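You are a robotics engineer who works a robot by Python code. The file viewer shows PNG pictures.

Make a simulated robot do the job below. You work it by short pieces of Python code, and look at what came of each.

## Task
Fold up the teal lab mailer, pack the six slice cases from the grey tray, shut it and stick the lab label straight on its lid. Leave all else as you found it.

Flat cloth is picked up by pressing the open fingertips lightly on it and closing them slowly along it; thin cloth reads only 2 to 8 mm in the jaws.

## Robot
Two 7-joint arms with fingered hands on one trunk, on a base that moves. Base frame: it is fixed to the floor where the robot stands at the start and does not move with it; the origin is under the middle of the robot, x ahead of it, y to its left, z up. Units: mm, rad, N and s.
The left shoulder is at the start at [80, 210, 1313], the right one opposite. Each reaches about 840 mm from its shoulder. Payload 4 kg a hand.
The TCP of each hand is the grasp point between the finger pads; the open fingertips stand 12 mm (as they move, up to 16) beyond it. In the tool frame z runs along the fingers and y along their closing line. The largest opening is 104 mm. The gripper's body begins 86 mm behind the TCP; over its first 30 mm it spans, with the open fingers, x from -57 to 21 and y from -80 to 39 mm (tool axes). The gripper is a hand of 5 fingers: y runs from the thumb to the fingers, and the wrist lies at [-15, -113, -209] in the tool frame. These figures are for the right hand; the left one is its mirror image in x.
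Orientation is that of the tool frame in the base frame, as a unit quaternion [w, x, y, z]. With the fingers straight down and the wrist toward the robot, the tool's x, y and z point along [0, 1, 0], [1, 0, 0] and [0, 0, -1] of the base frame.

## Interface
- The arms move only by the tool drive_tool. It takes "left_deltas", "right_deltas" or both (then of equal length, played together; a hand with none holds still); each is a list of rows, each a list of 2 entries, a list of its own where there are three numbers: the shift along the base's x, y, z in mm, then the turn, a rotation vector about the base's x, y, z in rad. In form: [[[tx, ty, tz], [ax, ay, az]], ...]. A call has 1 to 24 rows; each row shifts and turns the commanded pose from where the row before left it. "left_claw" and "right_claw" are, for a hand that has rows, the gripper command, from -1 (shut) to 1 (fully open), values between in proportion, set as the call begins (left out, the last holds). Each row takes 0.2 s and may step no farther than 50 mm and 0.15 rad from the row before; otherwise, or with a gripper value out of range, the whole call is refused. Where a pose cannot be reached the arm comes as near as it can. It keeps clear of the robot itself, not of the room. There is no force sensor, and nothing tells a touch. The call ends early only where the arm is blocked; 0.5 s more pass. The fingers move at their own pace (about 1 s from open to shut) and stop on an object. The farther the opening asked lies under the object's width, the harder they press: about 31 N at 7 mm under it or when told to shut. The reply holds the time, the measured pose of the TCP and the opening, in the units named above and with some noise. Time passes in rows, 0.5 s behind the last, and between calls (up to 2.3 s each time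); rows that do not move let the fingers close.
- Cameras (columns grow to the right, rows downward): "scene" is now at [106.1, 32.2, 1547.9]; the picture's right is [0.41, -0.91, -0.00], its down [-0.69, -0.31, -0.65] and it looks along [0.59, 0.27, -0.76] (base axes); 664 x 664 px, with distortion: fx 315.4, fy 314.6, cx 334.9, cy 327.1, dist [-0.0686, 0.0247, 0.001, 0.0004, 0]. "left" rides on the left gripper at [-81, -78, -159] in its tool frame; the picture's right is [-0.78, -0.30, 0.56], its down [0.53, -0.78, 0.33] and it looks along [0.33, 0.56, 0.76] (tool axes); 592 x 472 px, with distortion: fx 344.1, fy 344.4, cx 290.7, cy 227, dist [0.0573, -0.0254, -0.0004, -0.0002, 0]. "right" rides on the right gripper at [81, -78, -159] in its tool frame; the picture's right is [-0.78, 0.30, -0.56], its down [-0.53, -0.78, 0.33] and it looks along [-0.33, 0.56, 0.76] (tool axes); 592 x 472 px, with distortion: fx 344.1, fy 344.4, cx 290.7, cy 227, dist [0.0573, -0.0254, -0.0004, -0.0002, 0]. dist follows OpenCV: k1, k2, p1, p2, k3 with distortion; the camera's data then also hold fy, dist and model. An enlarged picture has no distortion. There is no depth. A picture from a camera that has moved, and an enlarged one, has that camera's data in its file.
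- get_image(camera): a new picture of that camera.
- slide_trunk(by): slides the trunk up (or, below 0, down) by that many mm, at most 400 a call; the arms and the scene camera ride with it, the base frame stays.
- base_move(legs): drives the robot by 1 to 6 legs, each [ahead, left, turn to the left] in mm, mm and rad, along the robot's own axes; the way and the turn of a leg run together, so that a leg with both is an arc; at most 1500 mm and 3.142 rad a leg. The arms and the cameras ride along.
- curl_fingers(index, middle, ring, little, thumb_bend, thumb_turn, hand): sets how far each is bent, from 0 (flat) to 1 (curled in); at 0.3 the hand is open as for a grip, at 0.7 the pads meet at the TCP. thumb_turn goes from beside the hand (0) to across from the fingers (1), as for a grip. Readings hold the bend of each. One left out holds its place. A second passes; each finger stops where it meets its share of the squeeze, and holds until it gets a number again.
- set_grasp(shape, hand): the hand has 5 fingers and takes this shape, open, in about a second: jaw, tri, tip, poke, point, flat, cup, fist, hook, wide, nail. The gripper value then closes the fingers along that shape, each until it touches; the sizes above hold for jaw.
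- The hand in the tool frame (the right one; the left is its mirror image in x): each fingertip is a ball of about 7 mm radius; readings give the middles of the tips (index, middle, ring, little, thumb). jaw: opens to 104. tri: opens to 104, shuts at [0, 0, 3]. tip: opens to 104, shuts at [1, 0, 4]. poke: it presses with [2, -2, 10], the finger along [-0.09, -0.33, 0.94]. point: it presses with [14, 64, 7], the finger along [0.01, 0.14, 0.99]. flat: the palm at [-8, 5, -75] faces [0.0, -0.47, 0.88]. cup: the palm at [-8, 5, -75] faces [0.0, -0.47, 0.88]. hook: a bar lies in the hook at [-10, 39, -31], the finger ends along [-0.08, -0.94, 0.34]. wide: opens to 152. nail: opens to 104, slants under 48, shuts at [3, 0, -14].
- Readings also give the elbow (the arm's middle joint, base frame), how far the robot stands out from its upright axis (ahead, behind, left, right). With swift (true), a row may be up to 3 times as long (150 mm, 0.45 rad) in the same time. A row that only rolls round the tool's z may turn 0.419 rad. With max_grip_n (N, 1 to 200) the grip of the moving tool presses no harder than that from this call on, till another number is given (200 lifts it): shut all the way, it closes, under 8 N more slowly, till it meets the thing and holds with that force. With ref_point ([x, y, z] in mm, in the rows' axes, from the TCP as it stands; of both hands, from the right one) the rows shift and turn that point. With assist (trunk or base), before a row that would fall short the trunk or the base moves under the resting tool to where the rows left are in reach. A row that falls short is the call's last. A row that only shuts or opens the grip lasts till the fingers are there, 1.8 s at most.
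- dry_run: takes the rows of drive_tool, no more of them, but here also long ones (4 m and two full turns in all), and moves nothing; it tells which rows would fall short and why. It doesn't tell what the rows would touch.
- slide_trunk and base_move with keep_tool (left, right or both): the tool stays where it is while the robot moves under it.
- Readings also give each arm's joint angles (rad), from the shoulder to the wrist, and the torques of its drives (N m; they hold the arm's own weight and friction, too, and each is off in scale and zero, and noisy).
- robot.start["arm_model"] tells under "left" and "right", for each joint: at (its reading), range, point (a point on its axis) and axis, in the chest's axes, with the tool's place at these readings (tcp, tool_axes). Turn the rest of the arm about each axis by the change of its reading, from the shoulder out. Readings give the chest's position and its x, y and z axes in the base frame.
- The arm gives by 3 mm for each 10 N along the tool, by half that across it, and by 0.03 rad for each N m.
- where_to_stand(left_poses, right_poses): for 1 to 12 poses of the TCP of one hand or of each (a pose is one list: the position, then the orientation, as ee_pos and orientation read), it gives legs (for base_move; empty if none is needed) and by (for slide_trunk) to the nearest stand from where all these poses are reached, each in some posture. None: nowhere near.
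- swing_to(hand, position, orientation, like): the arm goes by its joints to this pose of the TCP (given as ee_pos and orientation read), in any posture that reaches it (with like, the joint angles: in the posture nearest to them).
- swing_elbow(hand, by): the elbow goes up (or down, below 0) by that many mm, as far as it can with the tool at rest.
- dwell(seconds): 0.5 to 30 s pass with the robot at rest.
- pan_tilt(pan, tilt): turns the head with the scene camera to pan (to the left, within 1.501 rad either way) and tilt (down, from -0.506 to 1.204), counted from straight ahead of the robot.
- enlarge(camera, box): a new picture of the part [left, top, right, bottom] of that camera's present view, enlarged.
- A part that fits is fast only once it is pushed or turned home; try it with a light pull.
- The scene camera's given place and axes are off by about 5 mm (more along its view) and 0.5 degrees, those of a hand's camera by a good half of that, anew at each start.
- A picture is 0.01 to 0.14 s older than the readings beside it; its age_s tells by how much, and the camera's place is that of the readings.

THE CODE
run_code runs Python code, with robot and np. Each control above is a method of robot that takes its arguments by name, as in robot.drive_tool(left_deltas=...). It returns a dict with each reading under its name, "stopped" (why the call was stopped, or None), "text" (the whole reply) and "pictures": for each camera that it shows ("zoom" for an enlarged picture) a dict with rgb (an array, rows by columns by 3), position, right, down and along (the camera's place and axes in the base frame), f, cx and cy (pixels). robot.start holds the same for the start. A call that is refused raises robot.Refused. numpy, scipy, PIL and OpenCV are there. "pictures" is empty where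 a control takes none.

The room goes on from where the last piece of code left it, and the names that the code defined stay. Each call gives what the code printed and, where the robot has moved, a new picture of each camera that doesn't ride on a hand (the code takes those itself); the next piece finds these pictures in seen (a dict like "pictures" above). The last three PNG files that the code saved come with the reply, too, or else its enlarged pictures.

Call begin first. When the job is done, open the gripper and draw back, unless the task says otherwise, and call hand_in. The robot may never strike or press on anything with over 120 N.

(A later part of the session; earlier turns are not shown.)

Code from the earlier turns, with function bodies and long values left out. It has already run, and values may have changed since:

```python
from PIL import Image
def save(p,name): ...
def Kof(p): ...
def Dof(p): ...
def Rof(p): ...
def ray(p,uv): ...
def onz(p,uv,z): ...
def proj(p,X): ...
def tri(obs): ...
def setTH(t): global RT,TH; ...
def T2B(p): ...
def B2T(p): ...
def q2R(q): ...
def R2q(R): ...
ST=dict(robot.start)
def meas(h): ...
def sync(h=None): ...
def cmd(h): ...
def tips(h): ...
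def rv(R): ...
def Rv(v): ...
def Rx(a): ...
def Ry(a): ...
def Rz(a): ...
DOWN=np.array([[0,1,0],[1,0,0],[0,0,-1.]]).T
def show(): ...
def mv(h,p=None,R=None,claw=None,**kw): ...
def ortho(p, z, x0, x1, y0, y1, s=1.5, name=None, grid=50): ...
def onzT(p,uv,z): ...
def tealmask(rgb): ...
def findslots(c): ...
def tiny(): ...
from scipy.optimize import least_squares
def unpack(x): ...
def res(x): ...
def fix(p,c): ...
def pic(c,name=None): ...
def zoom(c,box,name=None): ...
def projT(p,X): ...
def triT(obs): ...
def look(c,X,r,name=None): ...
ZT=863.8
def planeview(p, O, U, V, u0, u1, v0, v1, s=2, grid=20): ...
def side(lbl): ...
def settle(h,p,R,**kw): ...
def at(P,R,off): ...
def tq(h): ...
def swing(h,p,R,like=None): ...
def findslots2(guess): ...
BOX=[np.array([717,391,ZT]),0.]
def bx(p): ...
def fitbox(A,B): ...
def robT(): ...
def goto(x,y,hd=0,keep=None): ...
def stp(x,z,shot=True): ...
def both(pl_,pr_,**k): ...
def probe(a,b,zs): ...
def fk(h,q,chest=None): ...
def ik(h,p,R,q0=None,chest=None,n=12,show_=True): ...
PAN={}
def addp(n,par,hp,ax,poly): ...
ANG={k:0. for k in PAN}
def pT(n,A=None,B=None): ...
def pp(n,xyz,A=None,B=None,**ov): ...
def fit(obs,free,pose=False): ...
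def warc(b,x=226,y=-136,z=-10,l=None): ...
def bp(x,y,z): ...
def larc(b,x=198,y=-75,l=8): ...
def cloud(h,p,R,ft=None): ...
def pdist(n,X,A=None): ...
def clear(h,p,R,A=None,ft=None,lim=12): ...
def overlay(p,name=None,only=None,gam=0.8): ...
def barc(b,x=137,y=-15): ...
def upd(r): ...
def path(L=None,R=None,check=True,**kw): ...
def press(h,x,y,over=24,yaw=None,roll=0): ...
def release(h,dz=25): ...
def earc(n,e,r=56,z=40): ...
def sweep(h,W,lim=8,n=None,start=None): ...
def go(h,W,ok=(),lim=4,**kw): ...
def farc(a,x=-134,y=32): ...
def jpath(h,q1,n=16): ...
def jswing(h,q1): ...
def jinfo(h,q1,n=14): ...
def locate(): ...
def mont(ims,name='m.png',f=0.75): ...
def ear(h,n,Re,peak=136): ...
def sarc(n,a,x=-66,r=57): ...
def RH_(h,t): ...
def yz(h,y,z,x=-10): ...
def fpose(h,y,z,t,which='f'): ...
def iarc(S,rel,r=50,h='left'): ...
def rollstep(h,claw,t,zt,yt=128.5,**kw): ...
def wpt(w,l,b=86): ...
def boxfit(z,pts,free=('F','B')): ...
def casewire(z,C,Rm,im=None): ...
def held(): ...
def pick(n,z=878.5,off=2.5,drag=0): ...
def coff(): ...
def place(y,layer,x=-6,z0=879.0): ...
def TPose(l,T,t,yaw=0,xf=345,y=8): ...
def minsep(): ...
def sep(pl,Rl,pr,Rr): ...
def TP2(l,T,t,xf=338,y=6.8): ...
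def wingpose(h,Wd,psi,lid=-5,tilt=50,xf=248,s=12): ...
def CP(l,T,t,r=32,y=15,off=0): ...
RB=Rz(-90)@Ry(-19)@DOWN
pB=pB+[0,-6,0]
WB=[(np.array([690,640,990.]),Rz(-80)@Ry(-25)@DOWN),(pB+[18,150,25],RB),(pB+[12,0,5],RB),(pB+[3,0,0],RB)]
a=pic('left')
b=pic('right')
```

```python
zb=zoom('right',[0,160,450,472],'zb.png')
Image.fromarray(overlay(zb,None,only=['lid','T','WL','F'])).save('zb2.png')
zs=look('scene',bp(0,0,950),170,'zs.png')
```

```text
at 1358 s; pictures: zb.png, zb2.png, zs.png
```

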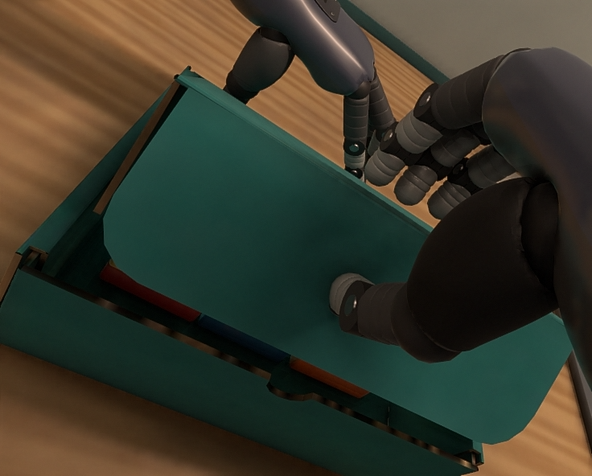

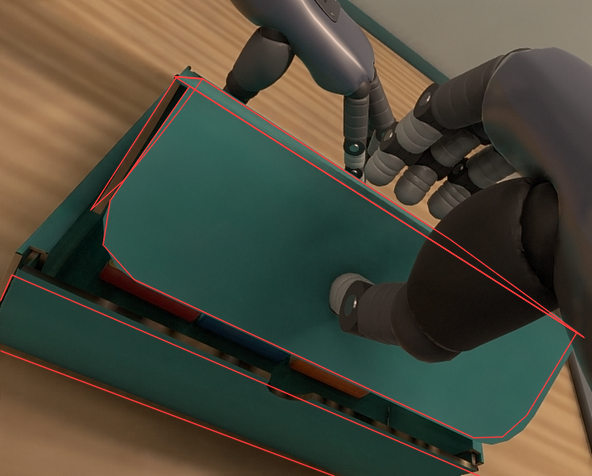

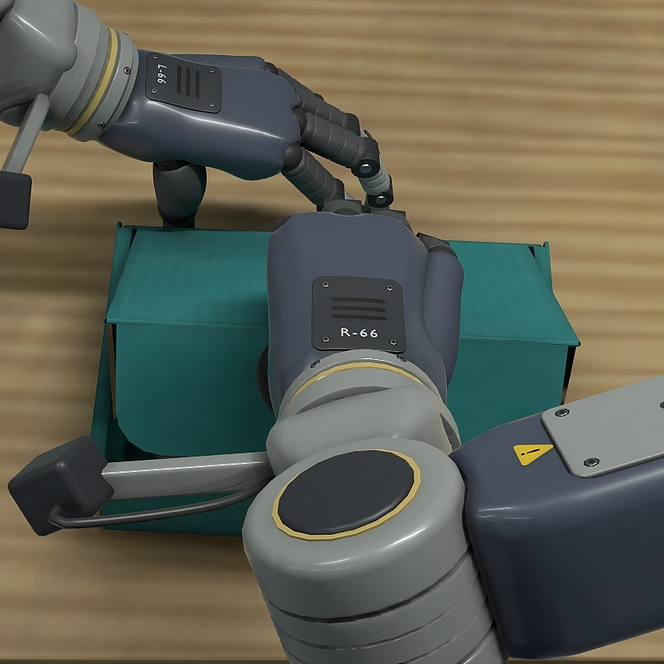

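```python
obs=[(zb,'F',2,(18,266)),(zb,'F',(-147.7,11),(273,377)),(zb,'F',(-147.7,-11),(321,397)),(zb,'F',1,(476,466)),(zb,'T',4,(137,280)),(zb,'T',5,(106,250)),(zb,'T',3,(487,443)),(zb,'T',2,(515,437)),(zb,'lid',2,(180,76)),
(zs,'lid',2,(106,321)),(zs,'lid',1,(578,345)),(zs,'lid',3,(135,229)),(zs,'lid',0,(529,246)),(zs,'T',4,(168,456)),(zs,'T',5,(134,445)),(zs,'F',3,(104,529))]
fit(obs,['lid','T','F'],pose=True)
def gap(l=None,T=None):
    A=dict(ANG);
    if l is not None:A.update(lid=l,T=T)
    e=Rz(-BOX[1])@(pp('T',[363,0,-1.5],A)-BOX[0]);f=Rz(-BOX[1])@(pp('F',[-147.7,0,1.5],A)-BOX[0])
    return (e-f).round(1)[[0,2]]
print(gap(),[(l,T,gap(l,T)) for l,T in[(62,94),(64,97),(66,98),(68,99),(70,99)]])
Rt,tt=pT('T',None,None);print('thumb in tuck',(tips('right')[4]-tt)@Rt)
Rt,tt=pT('lid',None,None);print('fingers in lid',((tips('right')[:3]-tt)@Rt).round(1))
print(clear('left',*meas('left'),lim=10))
Image.fromarray(overlay(zb,None,only=['lid','T','WL','F'])).save('zb2.png')
```

```text
{'lid': np.float64(57.3), 'T': np.float64(84.9), 'F': np.float64(89.1)} [622.8 369.  863.8] -2.8 res [ 1.9  0.9  0.1  0.  -3.  -0.9  2.8  0.6 -0.2  1.5 -0.4 -0.8 -1.8  0.2 -1.6  2.5 -0.3 -0.4  0.8 -1.2  2.1 -3.6  1.6 -0.5 -1.4 -1.9 -3.  -0.  -1.4 -1.1  1.4
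  3.3]
[-10.8  34.5] [(62, 94, array([-4.2, 15.5])), (64, 97, array([-1.4,  8.5])), (66, 98, array([-0.5,  2.7])), (68, 99, array([ 0.6, -3.1])), (70, 99, array([ 0.8, -8.5]))]
thumb in tuck [332.392  16.033  -5.608]
fingers in lid [[276.5  21.  -10.9]
 [276.2   4.4 -11.1]
 [278.2 -12.8 -13.7]]
{'B:i': 6, 'B:t': 3, 'lid:i': 6, 'lid:t': 3, 'WL:t': 8}
at 1358 s; pictures: zb2.png
```

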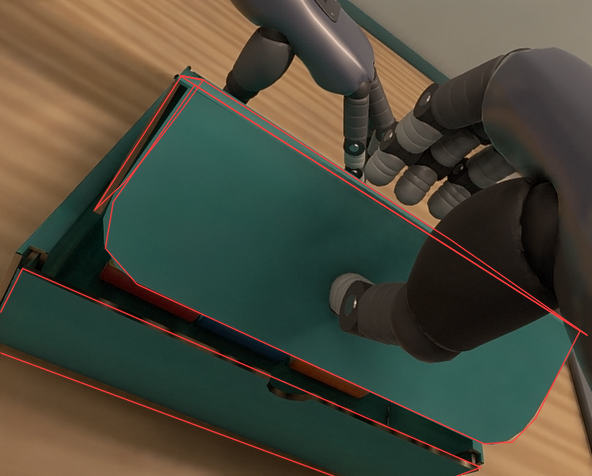

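```python
BOX[0][0]+=2.5
fit(obs,['lid','T','F'])
Rt,tt=pT('T',None,None);print('thumb in tuck',(tips('right')[4]-tt)@Rt,gap())
print([(l,T,gap(l,T)) for l,T in[(61,96),(63,101),(65,103),(68,103)]])
W=[CP(60,94,24,r=34),CP(63,103,25,r=33)]
for w,(l,T) in zip(W,[(60,94),(63,103)]):print(clear('right',*w,dict(ANG,lid=l,T=T),lim=10))
path(R=W,step=3,quiet=True);show()
ANG.update(lid=63,T=100)
zb=zoom('right',[0,160,450,472],'zb.png')
Image.fromarray(overlay(zb,None,only=['lid','T','WL','F'])).save('zb2.png')
Rt,tt=pT('T',None,None);print('thumb in tuck',(tips('right')[4]-tt)@Rt,gap())
```

```text
{'lid': np.float64(58.0), 'T': np.float64(82.3), 'F': np.float64(87.1)} [625.3 369.  863.8] -2.8 res [ 1.7  0.9 -0.1 -0.  -3.2 -1.   2.6  0.6 -0.4  1.5 -0.6 -0.9 -1.8  0.4 -1.8  2.5 -0.3 -0.2  0.9 -1.7  1.5 -4.2  1.7 -2.5 -1.7 -3.9 -3.2  0.1 -1.5 -1.1  1.5
  1. ]
thumb in tuck [332.562  15.91   -6.46 ] [-11.   34.7]
[(61, 96, array([ 0.7, 17.2])), (63, 101, array([5.5, 9.6])), (65, 103, array([7.5, 3.7])), (68, 103, array([ 7.5, -4.2]))]
{'lid:i': 1, 'lid:m': 2, 'lid:r': 4, 'T:t': 0}
{'lid:i': 1, 'lid:m': 1, 'lid:r': 4, 'T:t': 0}
left pos [721.4 393.5 905.1] err [ 1.3  0.6 -0.9] rot err [ 0.004  0.003 -0.001] w 97.7 q [ 0.04  1.14 -1.4   0.32  2.33 -1.14 -1.71]
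right pos [580.9 385.4 992. ] err [ 0.1 -1.3  1.2] rot err [ 0.006 -0.001 -0.006] w 41.0 q [ 0.35  1.29 -2.07  1.98  0.06 -1.64  1.98]
thumb in tuck [329.6    14.343  -7.716] [ 4.4 10. ]
at 1360 s; pictures: scene, zb.png, zb2.png
```

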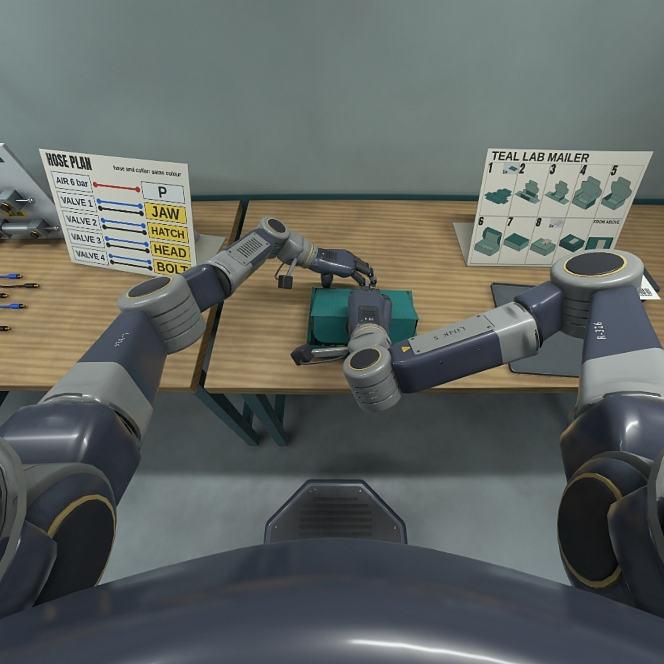

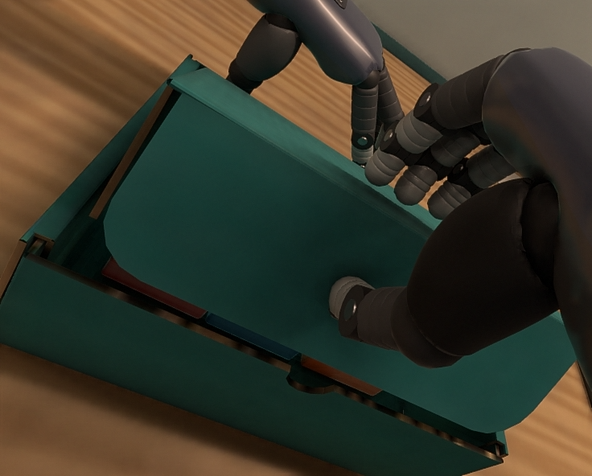

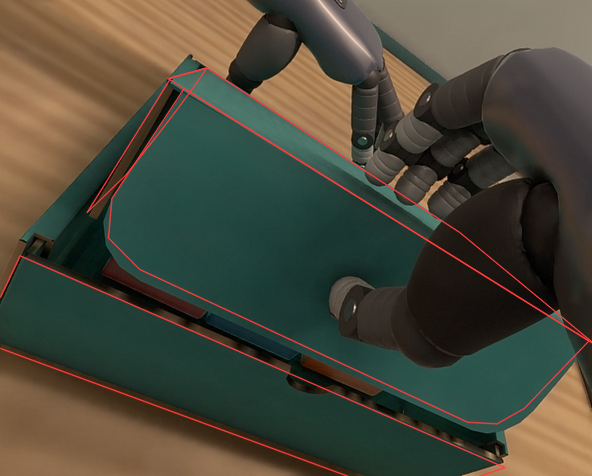

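```python
obs=[(zb,'F',2,(23,254)),(zb,'F',(-147.7,11),(291,368)),(zb,'F',(-147.7,-11),(340,389)),(zb,'F',1,(500,457)),(zb,'T',4,(139,281)),(zb,'T',5,(108,254)),(zb,'T',3,(485,433)),(zb,'T',2,(514,426)),(zb,'lid',2,(168,82)),(zb,'B',2,(190,57))]
fit(obs,['lid','T'],pose=True)
Rt,tt=pT('T',None,None);print('thumb in tuck',(tips('right')[4]-tt)@Rt,gap())
print([(l,T,gap(l,T)) for l,T in[(66,100),(68,101),(70,101),(72,100)]])
print(cmd('right')[0],[CP(l,T,25,r=32)[0].round(1) for l,T in[(ANG['lid'],ANG['T']),(66,101),(69,102)]])
```

```text
{'lid': np.float64(62.1), 'T': np.float64(89.2)} [627.9 369.4 863.8] -1.2 res [ 0.3  2.2  0.9  0.4 -1.7 -1.1  2.8 -1.2 -0.4  1.4 -1.3 -1.3 -0.9 -1.  -1.2  2.   1.9 -2.7  0.2  0.4]
thumb in tuck [333.829  15.766  -2.798] [-6.5 17.8]
[(66, 100, array([4.1, 2. ])), (68, 101, array([ 5.3, -3.7])), (70, 101, array([ 5.5, -9. ])), (72, 100, array([  4.8, -14.1]))]
[580.846 386.691 990.768] [array([577.7, 386. , 998.9]), array([580.2, 386. , 984.5]), array([579. , 386. , 976.3])]
at 1360 s; pictures: none, as the robot has not moved
```

```python
zs=look('scene',bp(0,0,950),170,'zs.png');a=pic('left','a.png')
Image.fromarray(overlay(zs,None,only=['lid','T','F','B'])).save('zs2.png')
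```

```text
at 1360 s; pictures: zs.png, a.png, zs2.png
```

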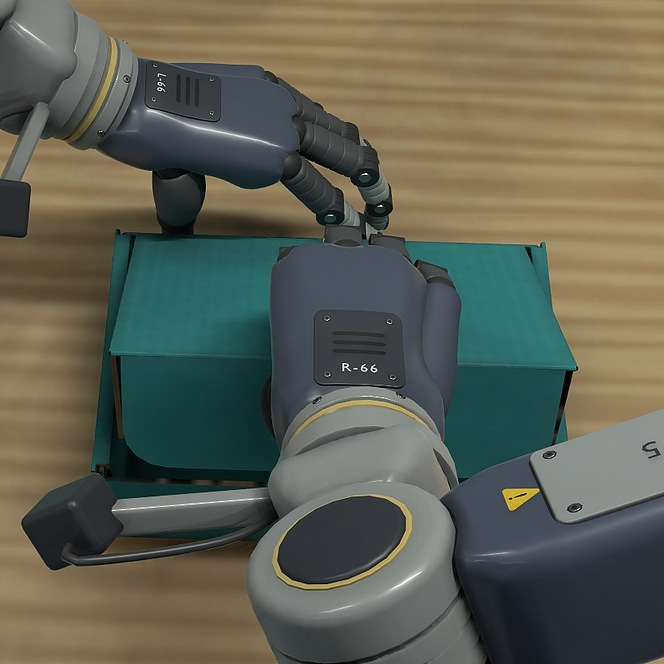

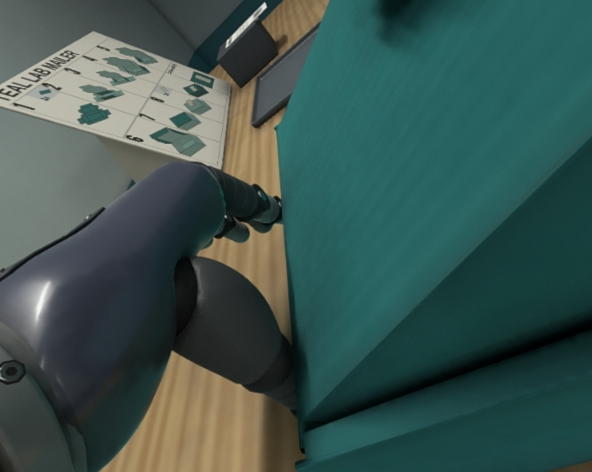

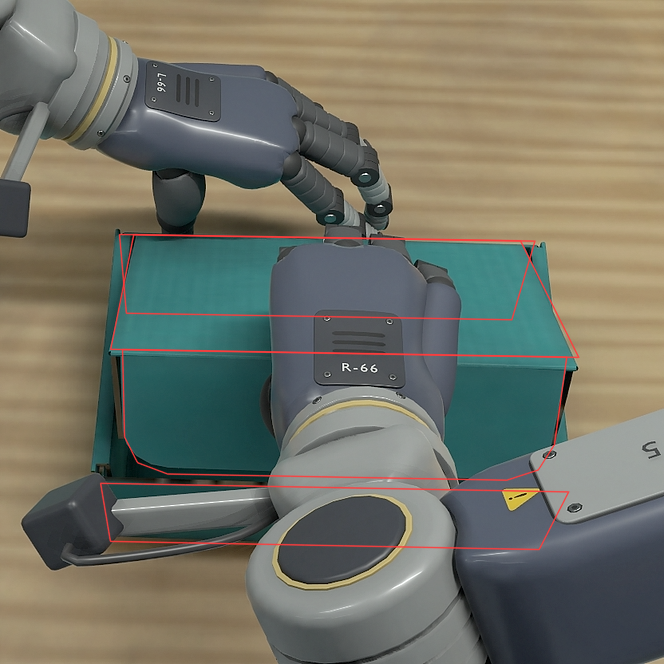

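```python
def fit2(obs,free,thumb=None,w=2):
    def un(x):
        A=dict(ANG);A.update({k:x[i] for i,k in enumerate(free)});return A,[np.array([x[-3],x[-2],ZT]),x[-1]]
    def f(x):
        A,B=un(x);r=[]
        for p,n,v,uv in obs:
            X=pp(n,list(PAN[n]['poly'][v][:2] if isinstance(v,int) else v)+[-1.5 if n in('T','lid') else 0],A,B)
            r+=list((projT(p,X)[0]-uv)*np.linalg.norm(T2B(X)-p['position'])/p['f'])
        if thumb is not None:
            Rt,tt=pT('T',A,B);r.append(w*(((thumb-tt)@Rt)[2]+8))
        return r
    s=least_squares(f,[ANG[k] for k in free]+[BOX[0][0],BOX[0][1],BOX[1]])
    A,B=un(s.x);ANG.update(A);BOX[0],BOX[1]=B[0],B[1]
    print({k:round(float(ANG[k]),1) for k in free},BOX[0].round(1),round(BOX[1],1),'res',np.round(s.fun,1))
obs2=obs+[(zs,'lid',2,(110,353)),(zs,'lid',1,(577,368)),(zs,'B',2,(118,232)),(zs,'B',1,(543,244)),(zs,'T',4,(172,467)),(zs,'T',5,(138,457)),(zs,'F',2,(97,478))]
fit2(obs2,['lid','T','F','B'],tips('right')[4])
print(gap(),[(l,T,gap(l,T)) for l,T in[(66,100),(68,101),(70,101),(72,100)]])
print(cmd('right')[0],[CP(l,T,25,r=32)[0].round(1) for l,T in[(ANG['lid'],ANG['T']),(66,101),(69,102)]])
Rt,tt=pT('T',None,None);print('thumb in tuck',(tips('right')[4]-tt)@Rt)
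```

```text
{'lid': 55.3, 'T': 94.0, 'F': 80.4, 'B': 95.7} [636.8 368.1 863.8] -1.8 res [ 1.7  1.2  0.7  0.1 -2.  -1.2  2.3 -0.  -0.1  0.4 -0.6 -1.8 -4.7 -1.9 -4.9  1.9  2.5 -2.2  2.2  1.5  0.7 -2.1  1.2 -3.7  2.5  0.8 -3.  -0.4 -1.9  2.   0.2
  1.5  2.   1.3  3.9]
[-2.9 13.7] [(66, 100, array([  4.2, -17.6])), (68, 101, array([  6.1, -23.1])), (70, 101, array([  7. , -28.3])), (72, 100, array([  7. , -33.5]))]
[580.846 386.691 990.768] [array([578.9, 385.4, 994.9]), array([576.5, 385.5, 964.2]), array([576.4, 385.5, 956. ])]
thumb in tuck [331.289  16.098  -6.045]
at 1360 s; pictures: none, as the robot has not moved
```

```python
ANG.update(F=86.5,B=88.2,lid=63,T=94);fit2(obs2,['lid','T'],tips('right')[4]);print(gap())
p,R=cmd('right');mv('right',p+[2.5,0,-10],R,step=3,quiet=True);show()
zb=zoom('right',[0,160,450,472],'zb.png');zs=look('scene',bp(-60,60,940),80,'zs.png')
```

```text
{'lid': 63.1, 'T': 92.9} [628.5 368.5 863.8] -1.8 res [ 1.2  1.3  1.   0.5 -1.6 -0.8  3.2  0.7 -0.2  0.5 -0.8 -1.8 -4.7 -1.7 -4.9  2.   2.5 -2.3  2.6  0.7  0.7 -2.4  1.  -4.   2.4 -0.2 -3.2 -1.5 -2.   2.1  0.1
  1.6  1.8  1.6  3.4]
[-2.3 13.1]
left pos [721.6 393.2 905.2] err [ 1.5  0.3 -0.8] rot err [ 0.004  0.003 -0.001] w 96.7 q [ 0.04  1.14 -1.4   0.32  2.33 -1.14 -1.71]
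right pos [582.1 386.9 982.4] err [-1.2  0.2  1.6] rot err [ 0.008  0.    -0.003] w 39.6 q [ 0.35  1.27 -2.09  1.96  0.04 -1.62  1.99]
at 1362 s; pictures: scene, zb.png, zs.png
```

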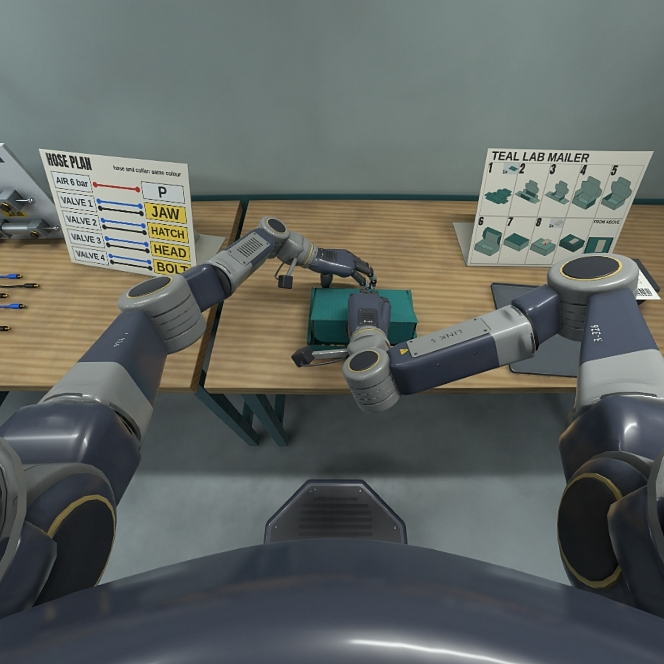

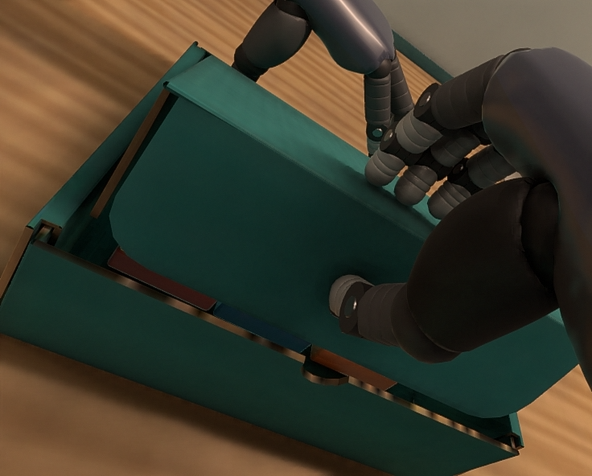

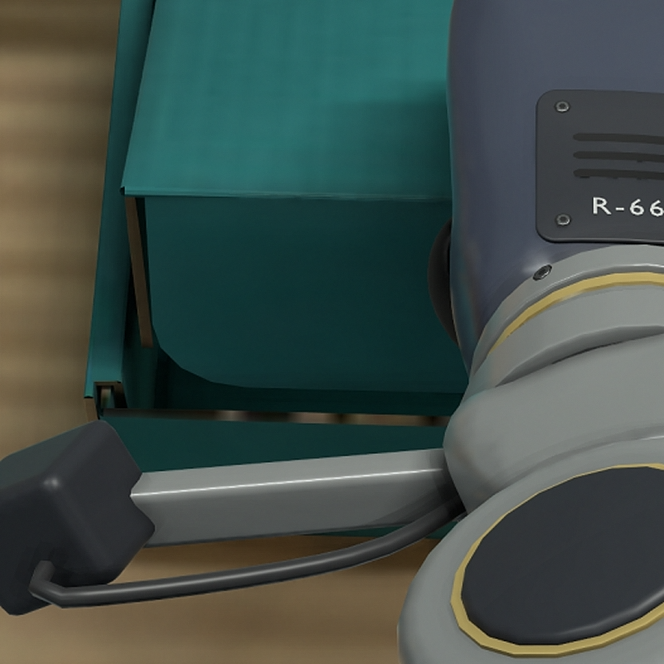

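```python
p,R=cmd('right');path(R=[(p+[-1.5,0,-8],R),(p+[-4,0,-16],R)],step=3,quiet=True);show()
zb=zoom('right',[0,160,450,472],'zb.png');zs=look('scene',bp(-60,60,940),80,'zs.png');print(tips('right').round(1))
```

```text
left pos [720.2 393.7 904.9] err [ 0.   0.8 -1.1] rot err [ 0.002  0.004 -0.007] w 91.9 q [ 0.04  1.15 -1.4   0.32  2.33 -1.14 -1.71]
right pos [579.4 386.1 966.8] err [ 0.  -0.6  2. ] rot err [ 0.006 -0.008 -0.002] w 40.4 q [ 0.34  1.25 -2.13  1.94  0.01 -1.63  2.03]
[[605.1 390.1 975. ]
 [605.8 373.5 975. ]
 [603.6 356.3 978.2]
 [598.1 341.9 990.2]
 [553.5 387.2 951.5]]
at 1367 s; pictures: scene, zb.png, zs.png
```

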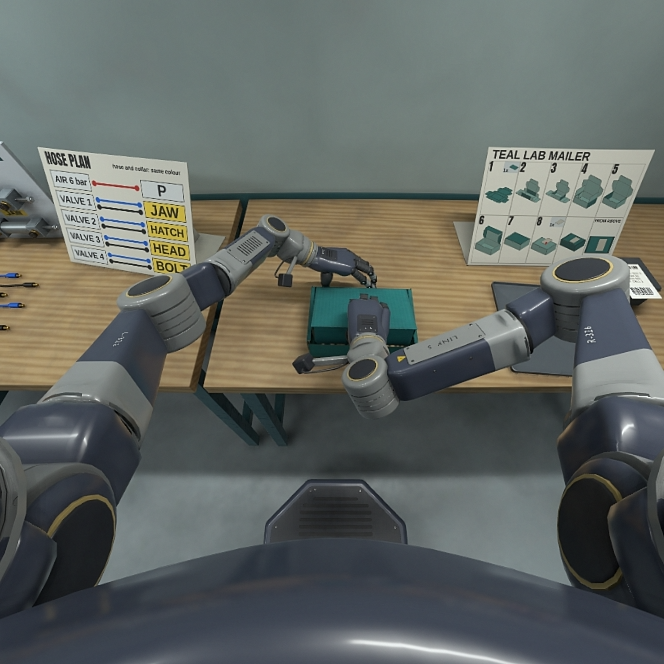

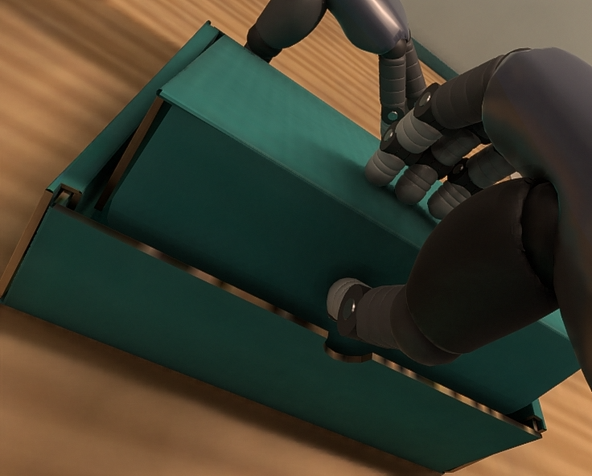

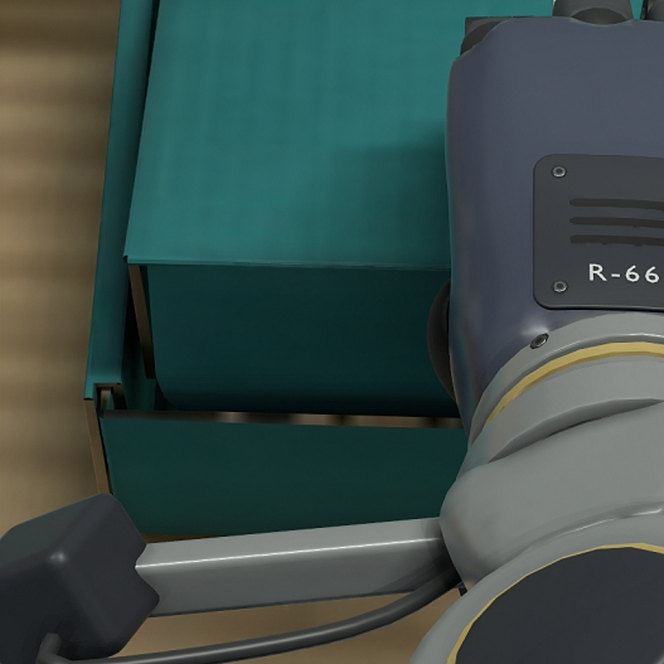

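```python
print({k:v for k,v in ST.items() if 'bend' in k or 'curl' in k})
r=upd(robot.curl_fingers(thumb_bend=0.3,hand='right'));print(r['stopped']);print(tips('right').round(1),np.array(ST['right_fingertips']))
zb=zoom('right',[0,160,450,472],'zb.png')
```

```text
{'left_bend': [0.31, 0.3, 0.3, 0.3, 0.38, 0.97], 'right_bend': [0.54, 0.54, 0.54, 0.55, 0.54, 1.0]}
None
[[605.6 389.7 973.8]
 [606.3 373.1 973.8]
 [604.1 355.9 977. ]
 [598.6 341.5 989.1]
 [526.7 383.8 939.3]] [[  5.4  26.5   3.6]
 [-11.1  28.    4.2]
 [-28.4  28.2   0.6]
 [-43.   29.1 -12.4]
 [ -4.8 -59.2   1.2]]
at 1370 s; pictures: scene, zb.png
```

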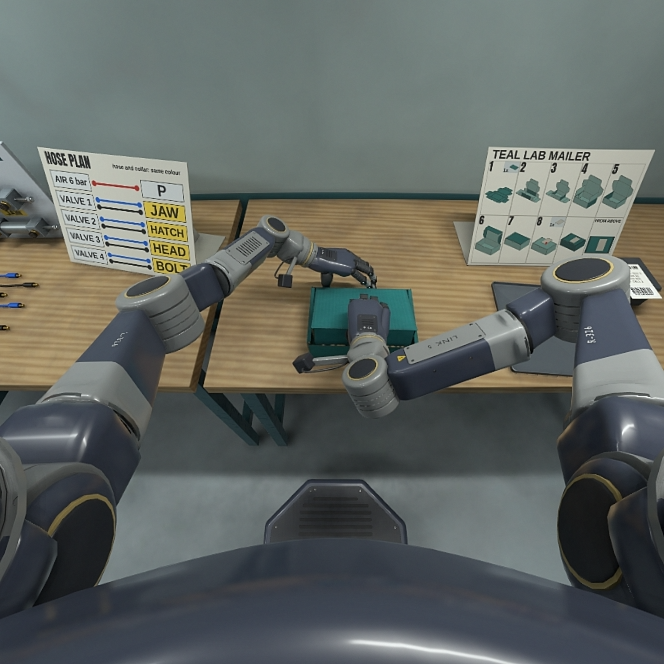

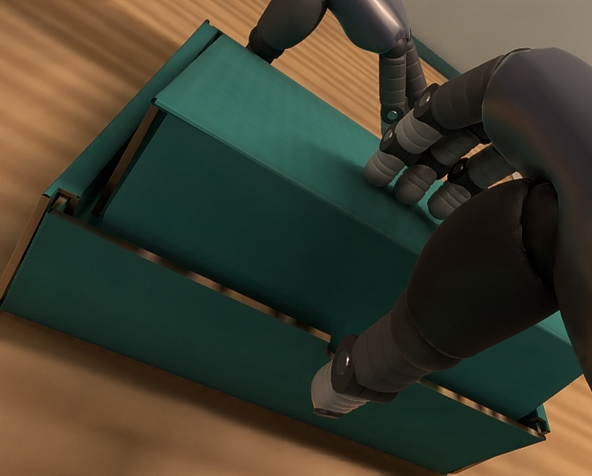

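```python
p,R=cmd('right');path(R=[(p+[-4,0,-14],R),(p+[-7,0,-28],R)],step=4,quiet=True);show();print(tips('right').round(1))
zb=zoom('right',[0,100,450,472],'zb.png');a=pic('left','a.png')
```

```text
left pos [721.2 394.1 904.3] err [ 1.   1.2 -1.7] rot err [ 0.003  0.004 -0.005] w 98.8 q [ 0.04  1.14 -1.4   0.32  2.33 -1.14 -1.72]
right pos [574.2 385.9 937.8] err [ 1.8 -0.8  1. ] rot err [ 0.006 -0.008 -0.002] w 71.9 q [ 0.33  1.19 -2.2   1.87 -0.06 -1.61  2.08]
[[599.9 389.9 946. ]
 [601.4 373.2 947.1]
 [598.4 356.1 949.2]
 [592.9 341.7 961.2]
 [521.1 384.  911.2]]
at 1372 s; pictures: scene, zb.png, a.png
```

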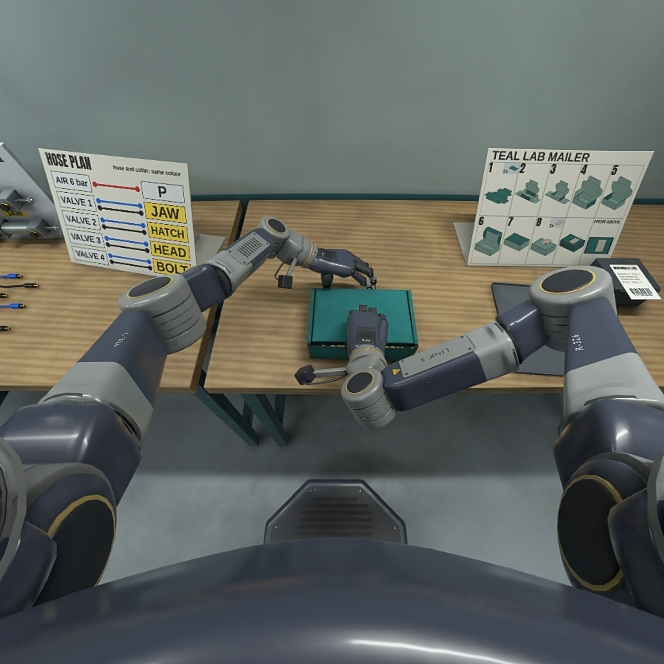

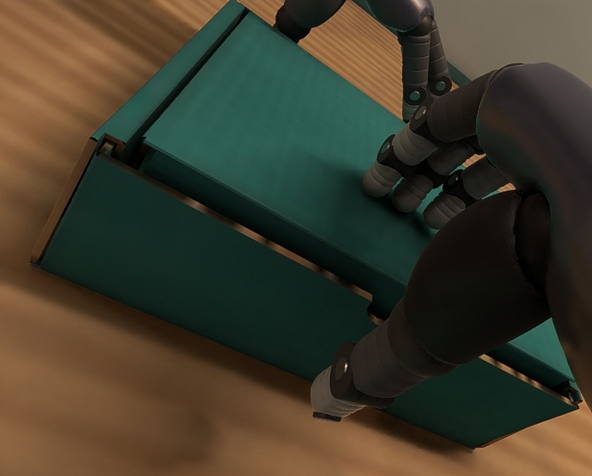

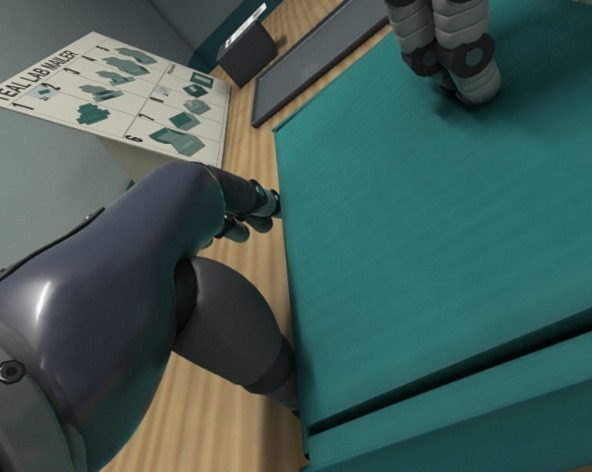

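```python
p,R=cmd('right');mv('right',p+[-1,0,-5],R,step=3,quiet=True);print(tips('right').round(1)[:2],tq('right'))
mv('right',p+[-1,0,-10],R,step=3,quiet=True);print(tips('right').round(1)[:2],tq('right'));show()
zb=zoom('right',[0,100,450,472],'zb.png')
upd(robot.dwell(seconds=1.5))
mv('right',p+[-3,0,8],R,step=4,quiet=True);mv('right',p+[-40,0,40],R,step=10,quiet=True)
zb2=zoom('right',[0,100,450,472],'zb2.png');a=pic('left','a.png')
```

```text
[[599.2 390.2 941. ]
 [600.7 373.5 942.2]] [-0.46  8.9   2.99  2.63 -0.68 -0.39  0.07]
[[597.4 389.7 937.9]
 [600.  372.9 938.9]] [-0.29  7.55  1.73  2.76 -0.08 -0.19  0.05]
left pos [720.8 394.  904.7] err [ 0.7  1.1 -1.3] rot err [ 0.003  0.004 -0.005] w 98.8 q [ 0.04  1.14 -1.4   0.32  2.33 -1.14 -1.72]
right pos [571.7 385.7 929.6] err [ 0.4 -1.   2.8] rot err [ 0.004 -0.014 -0.003] w 72.1 q [ 0.32  1.17 -2.22  1.85 -0.08 -1.61  2.09]
at 1378 s; pictures: scene, zb.png, zb2.png, a.png
```

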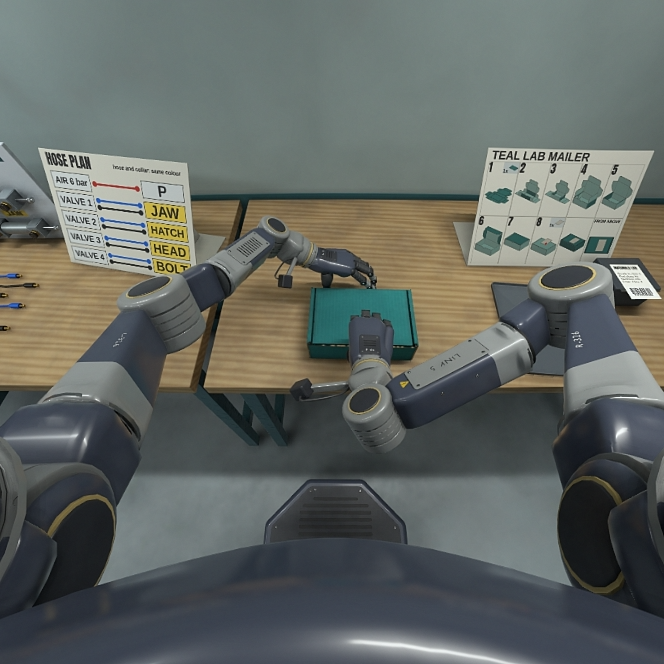

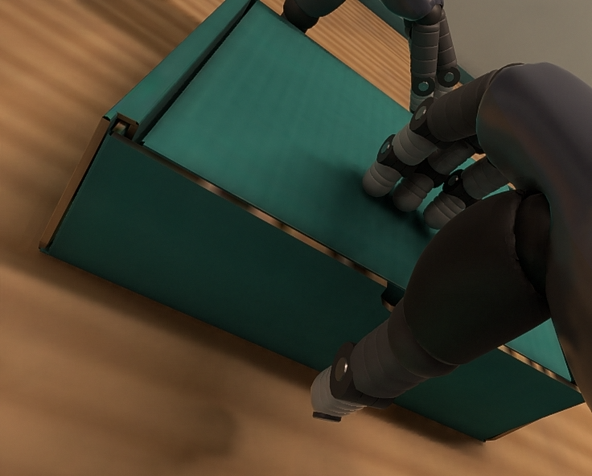

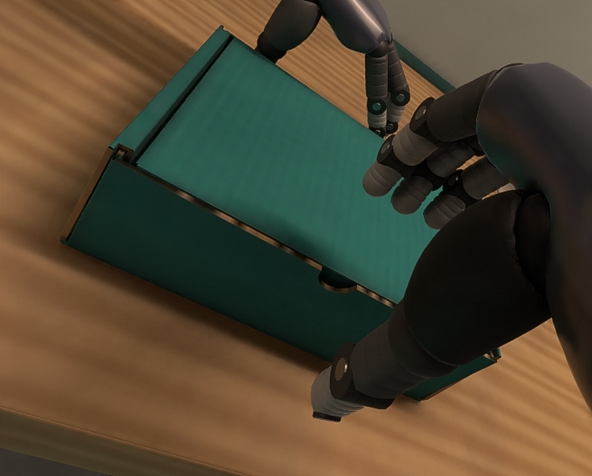

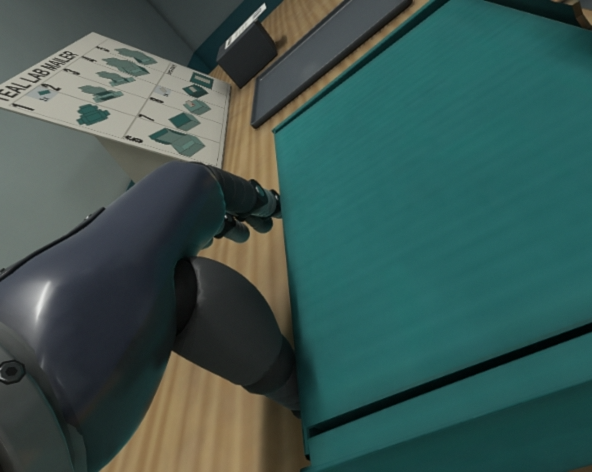

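```python
ANG.update(lid=93,T=86)
path(L=[(pB+[10,0,5],RB),(pB+[16,150,40],RB),(np.array([620,680,1030.]),Rz(-65)@Ry(-30)@DOWN)],quiet=True)
path(R=[(np.array([560,330,1040.]),Rz(5)@Ry(-22)@DOWN),(np.array([570,170,1060.]),Rz(30)@Ry(-22)@DOWN)],rclaw=0.5,quiet=True)
show()
zs=look('scene',bp(0,0,930),170,'zs.png');za=look('left',bp(0,0,920),170,'za.png');zb=look('right',bp(0,0,920),170,'zb.png')
```

```text
left pos [ 618.   680.  1028.8] err [-2.   0.  -1.2] rot err [ 0.006  0.002 -0.003] w 98.8 q [ 1.32  1.13 -1.53  1.37  2.27 -1.1  -1.42]
right pos [ 568.8  167.7 1060. ] err [-1.2 -2.3  0. ] rot err [ 0.008 -0.004 -0.006] w 79.3 q [ 1.53  1.78 -2.06  2.04 -0.2   0.04  1.72]
at 1385 s; pictures: scene, zs.png, za.png, zb.png
```

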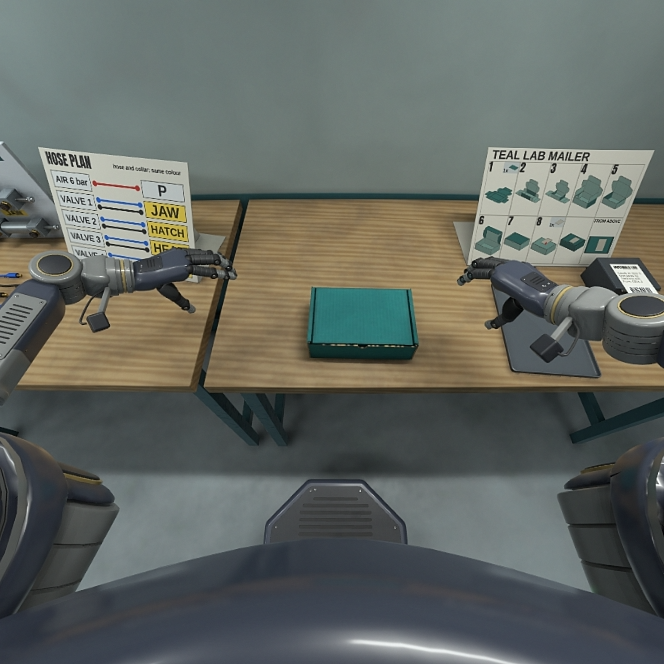

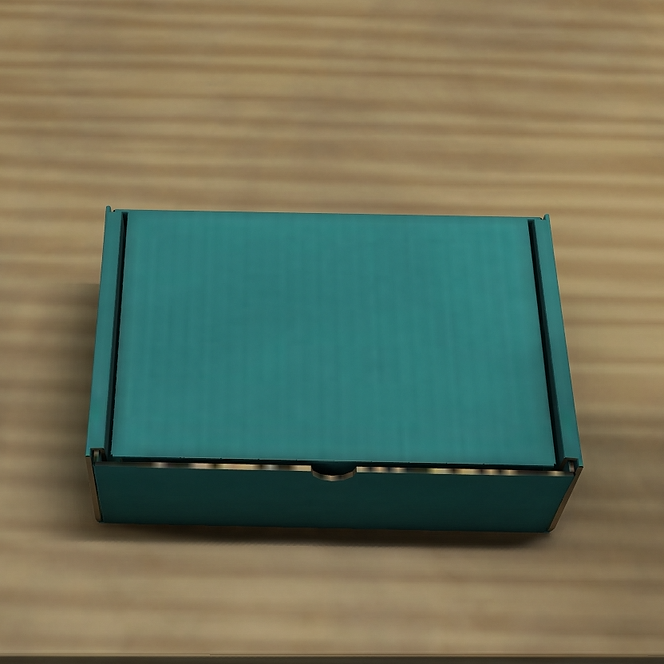

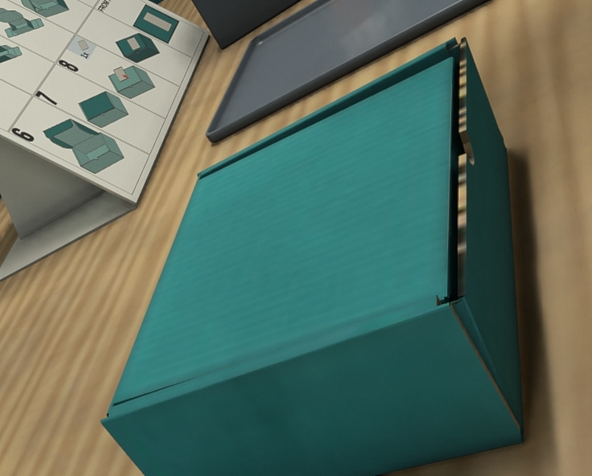

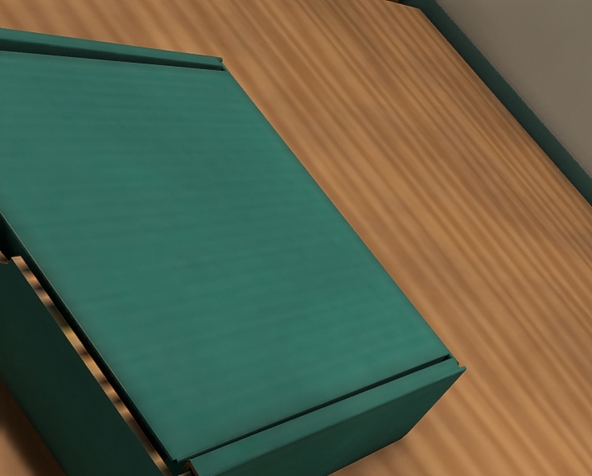

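```python
r=upd(robot.swing_elbow(hand='right',by=-250));print(r['stopped']);sync('right')
goto(30,430)
r=upd(robot.pan_tilt(pan=-0.7,tilt=0.8));show()
s=pic('scene','s.png')
z=look('scene',np.array([720,-330,920.]),150,'z.png')
```

```text
None
robot (array([ 35.098, 432.254]), -0.0030000000000000027) [566.0, 270.0, 539.0, 518.0]
left pos [ 537.5  680.3 1029. ] err [ 1.4 -0.5  1.2] rot err [-0.002 -0.001 -0.002] w 98.8 q [ 1.31  1.12 -1.53  1.37  2.26 -1.1  -1.42]
right pos [ 485.4  168.8 1060.2] err [ 1.1 -0.3 -0.4] rot err [0. 0. 0.] w 79.3 q [ 1.72  0.95 -1.55  2.04 -1.8   0.86  2.78]
at 1390 s; pictures: scene, s.png, z.png
```

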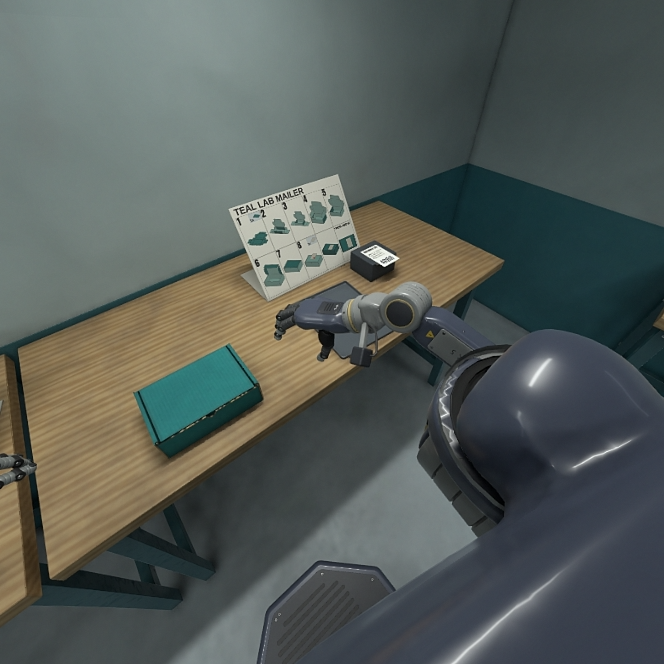

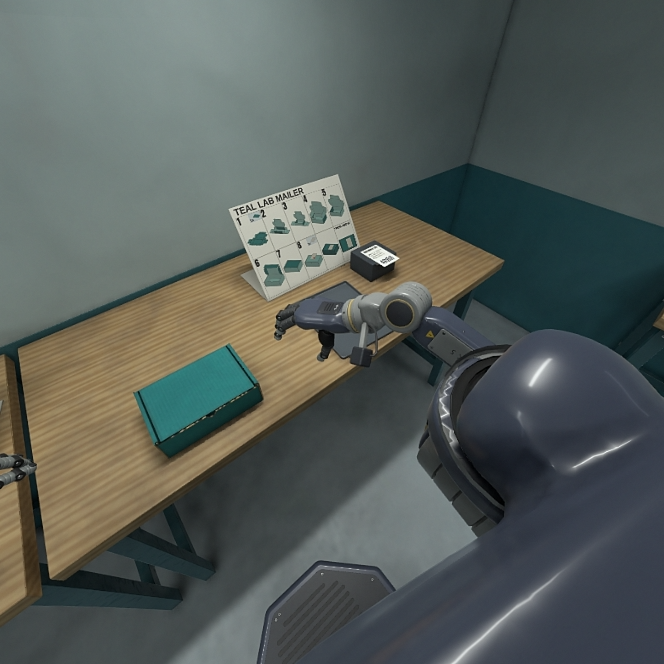

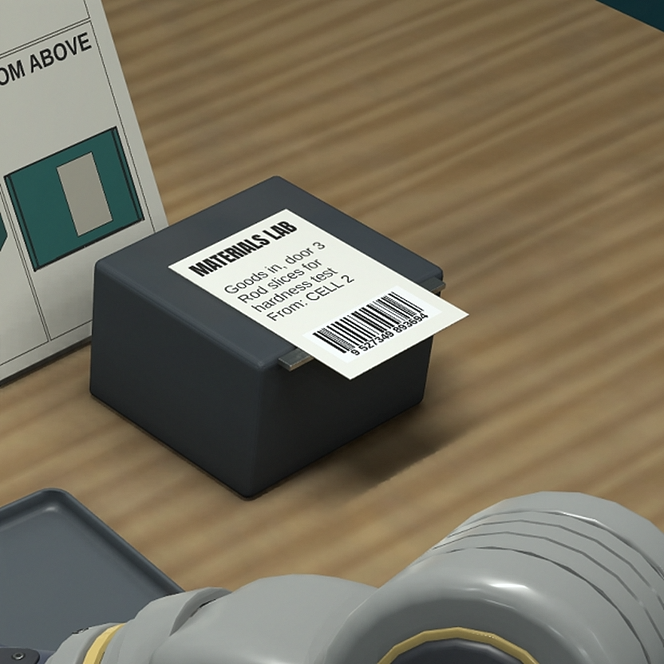

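```python
z_lab1=z
pr=np.array([470,170,1100.]);Rr=Rz(10)@Ry(-35)@DOWN
qq=ik('right',pr,Rr,q0=[1.2,.3,-.7,2,.8,-1.2,-.4],n=1)
try: swing('right',pr,Rr,like=qq)
except Exception as e: print(e)
show()
```

```text
right cost 0.40 err 0.0 [-0.9  -0.25  1.38  2.33  0.8  -1.08 -0.39] elbow [  48.  171. 1003.]
it found no way there; nothing moved
left pos [ 537.5  680.3 1029. ] err [ 1.4 -0.5  1.2] rot err [-0.002 -0.001 -0.002] w 98.8 q [ 1.31  1.12 -1.53  1.37  2.26 -1.1  -1.42]
right pos [ 485.4  168.8 1060.2] err [ 1.1 -0.3 -0.4] rot err [0. 0. 0.] w 79.3 q [ 1.72  0.95 -1.55  2.04 -1.8   0.86  2.78]
at 1390 s; pictures: scene
```

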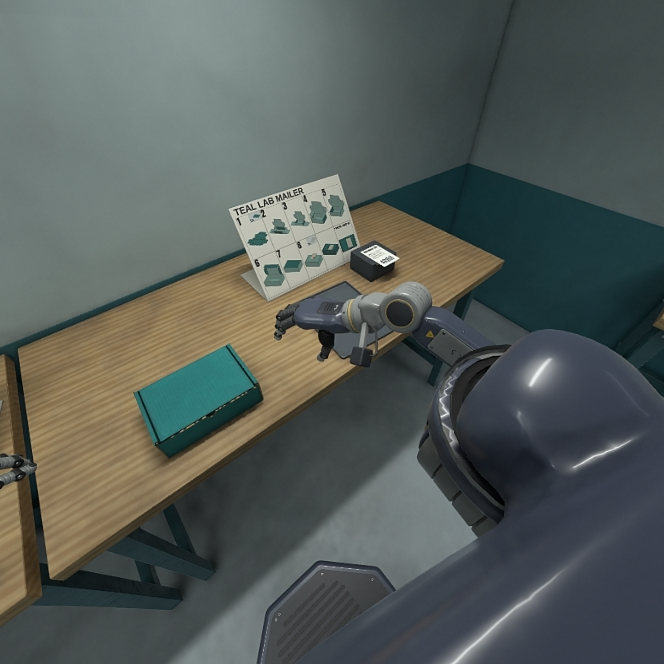

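```python
goto(30,-130)
r=upd(robot.pan_tilt(pan=-0.15,tilt=0.85));show()
z_lab2=look('scene',np.array([720,-330,920.]),110,'z.png')
```

```text
robot (array([  25.951, -137.891]), -0.006000000000000005) [567.0, 270.0, 536.0, 521.0]
left pos [ 530.6  110.9 1028. ] err [-0.   2.7 -0.7] rot err [-0.002 -0.001  0.002] w 98.8 q [ 1.31  1.12 -1.53  1.37  2.26 -1.1  -1.42]
right pos [ 479.4 -402.3 1060.5] err [0.5 1.6 1. ] rot err [-0.001  0.001 -0.   ] w 79.3 q [ 1.72  0.95 -1.55  2.04 -1.8   0.86  2.78]
at 1395 s; pictures: scene, z.png
```

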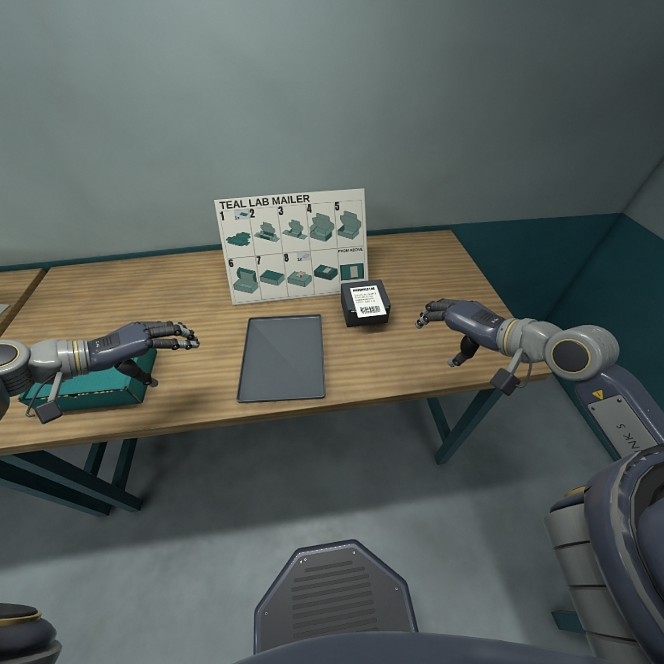

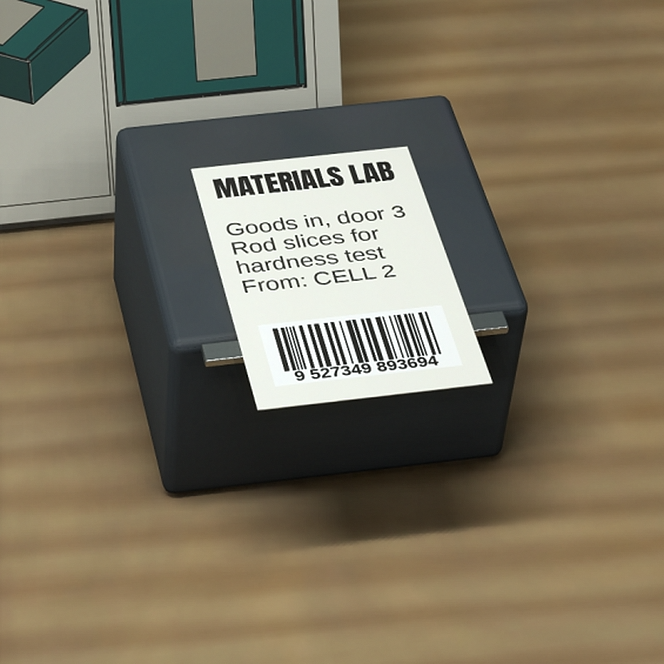

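```python
c1=dict(FL=(168,263),FR=(289,209),NR=(469,315),NL=(350,379),barL=(291,367),pNL=(262,367),pFL=(95,261),pFR=(277,177),pbot=(248,497))
c2=dict(FL=(191,168),FR=(408,146),NR=(493,384),NL=(258,410),barL=(205,362),pNL=(170,345),pFL=(118,129),pFR=(446,96),pbot=(166,491))
LB={}
for k in c1:
    o=triT([(z_lab1,c1[k]),(z_lab2,c2[k])]);print(k,o);LB[k]=o
zb=look('right',np.array([690,-330,925.]),110,'zb.png');za=look('left',np.array([690,-330,925.]),110,'za.png')
```

```text
FL (array([ 790. , -293.3,  940. ]), array([0.5, 0.5]))
FR (array([ 788.4, -369. ,  939.9]), array([0.4, 0.4]))
NR (array([ 676.4, -369.3,  938.1]), array([0., 0.]))
NL (array([ 676.8, -293.6,  938.1]), array([0., 0.]))
barL (array([ 700. , -281.1,  937.7]), array([0.2, 0.2]))
pNL (array([ 708.2, -271.3,  938.2]), array([0.6, 0.6]))
pFL (array([ 816.6, -272.6,  937. ]), array([0.2, 0.2]))
pFR (array([ 816.7, -390. ,  935.9]), array([0.3, 0.3]))
pbot (array([ 709.1, -272.2,  866.4]), array([0.3, 0.3]))
at 1395 s; pictures: zb.png, za.png
```

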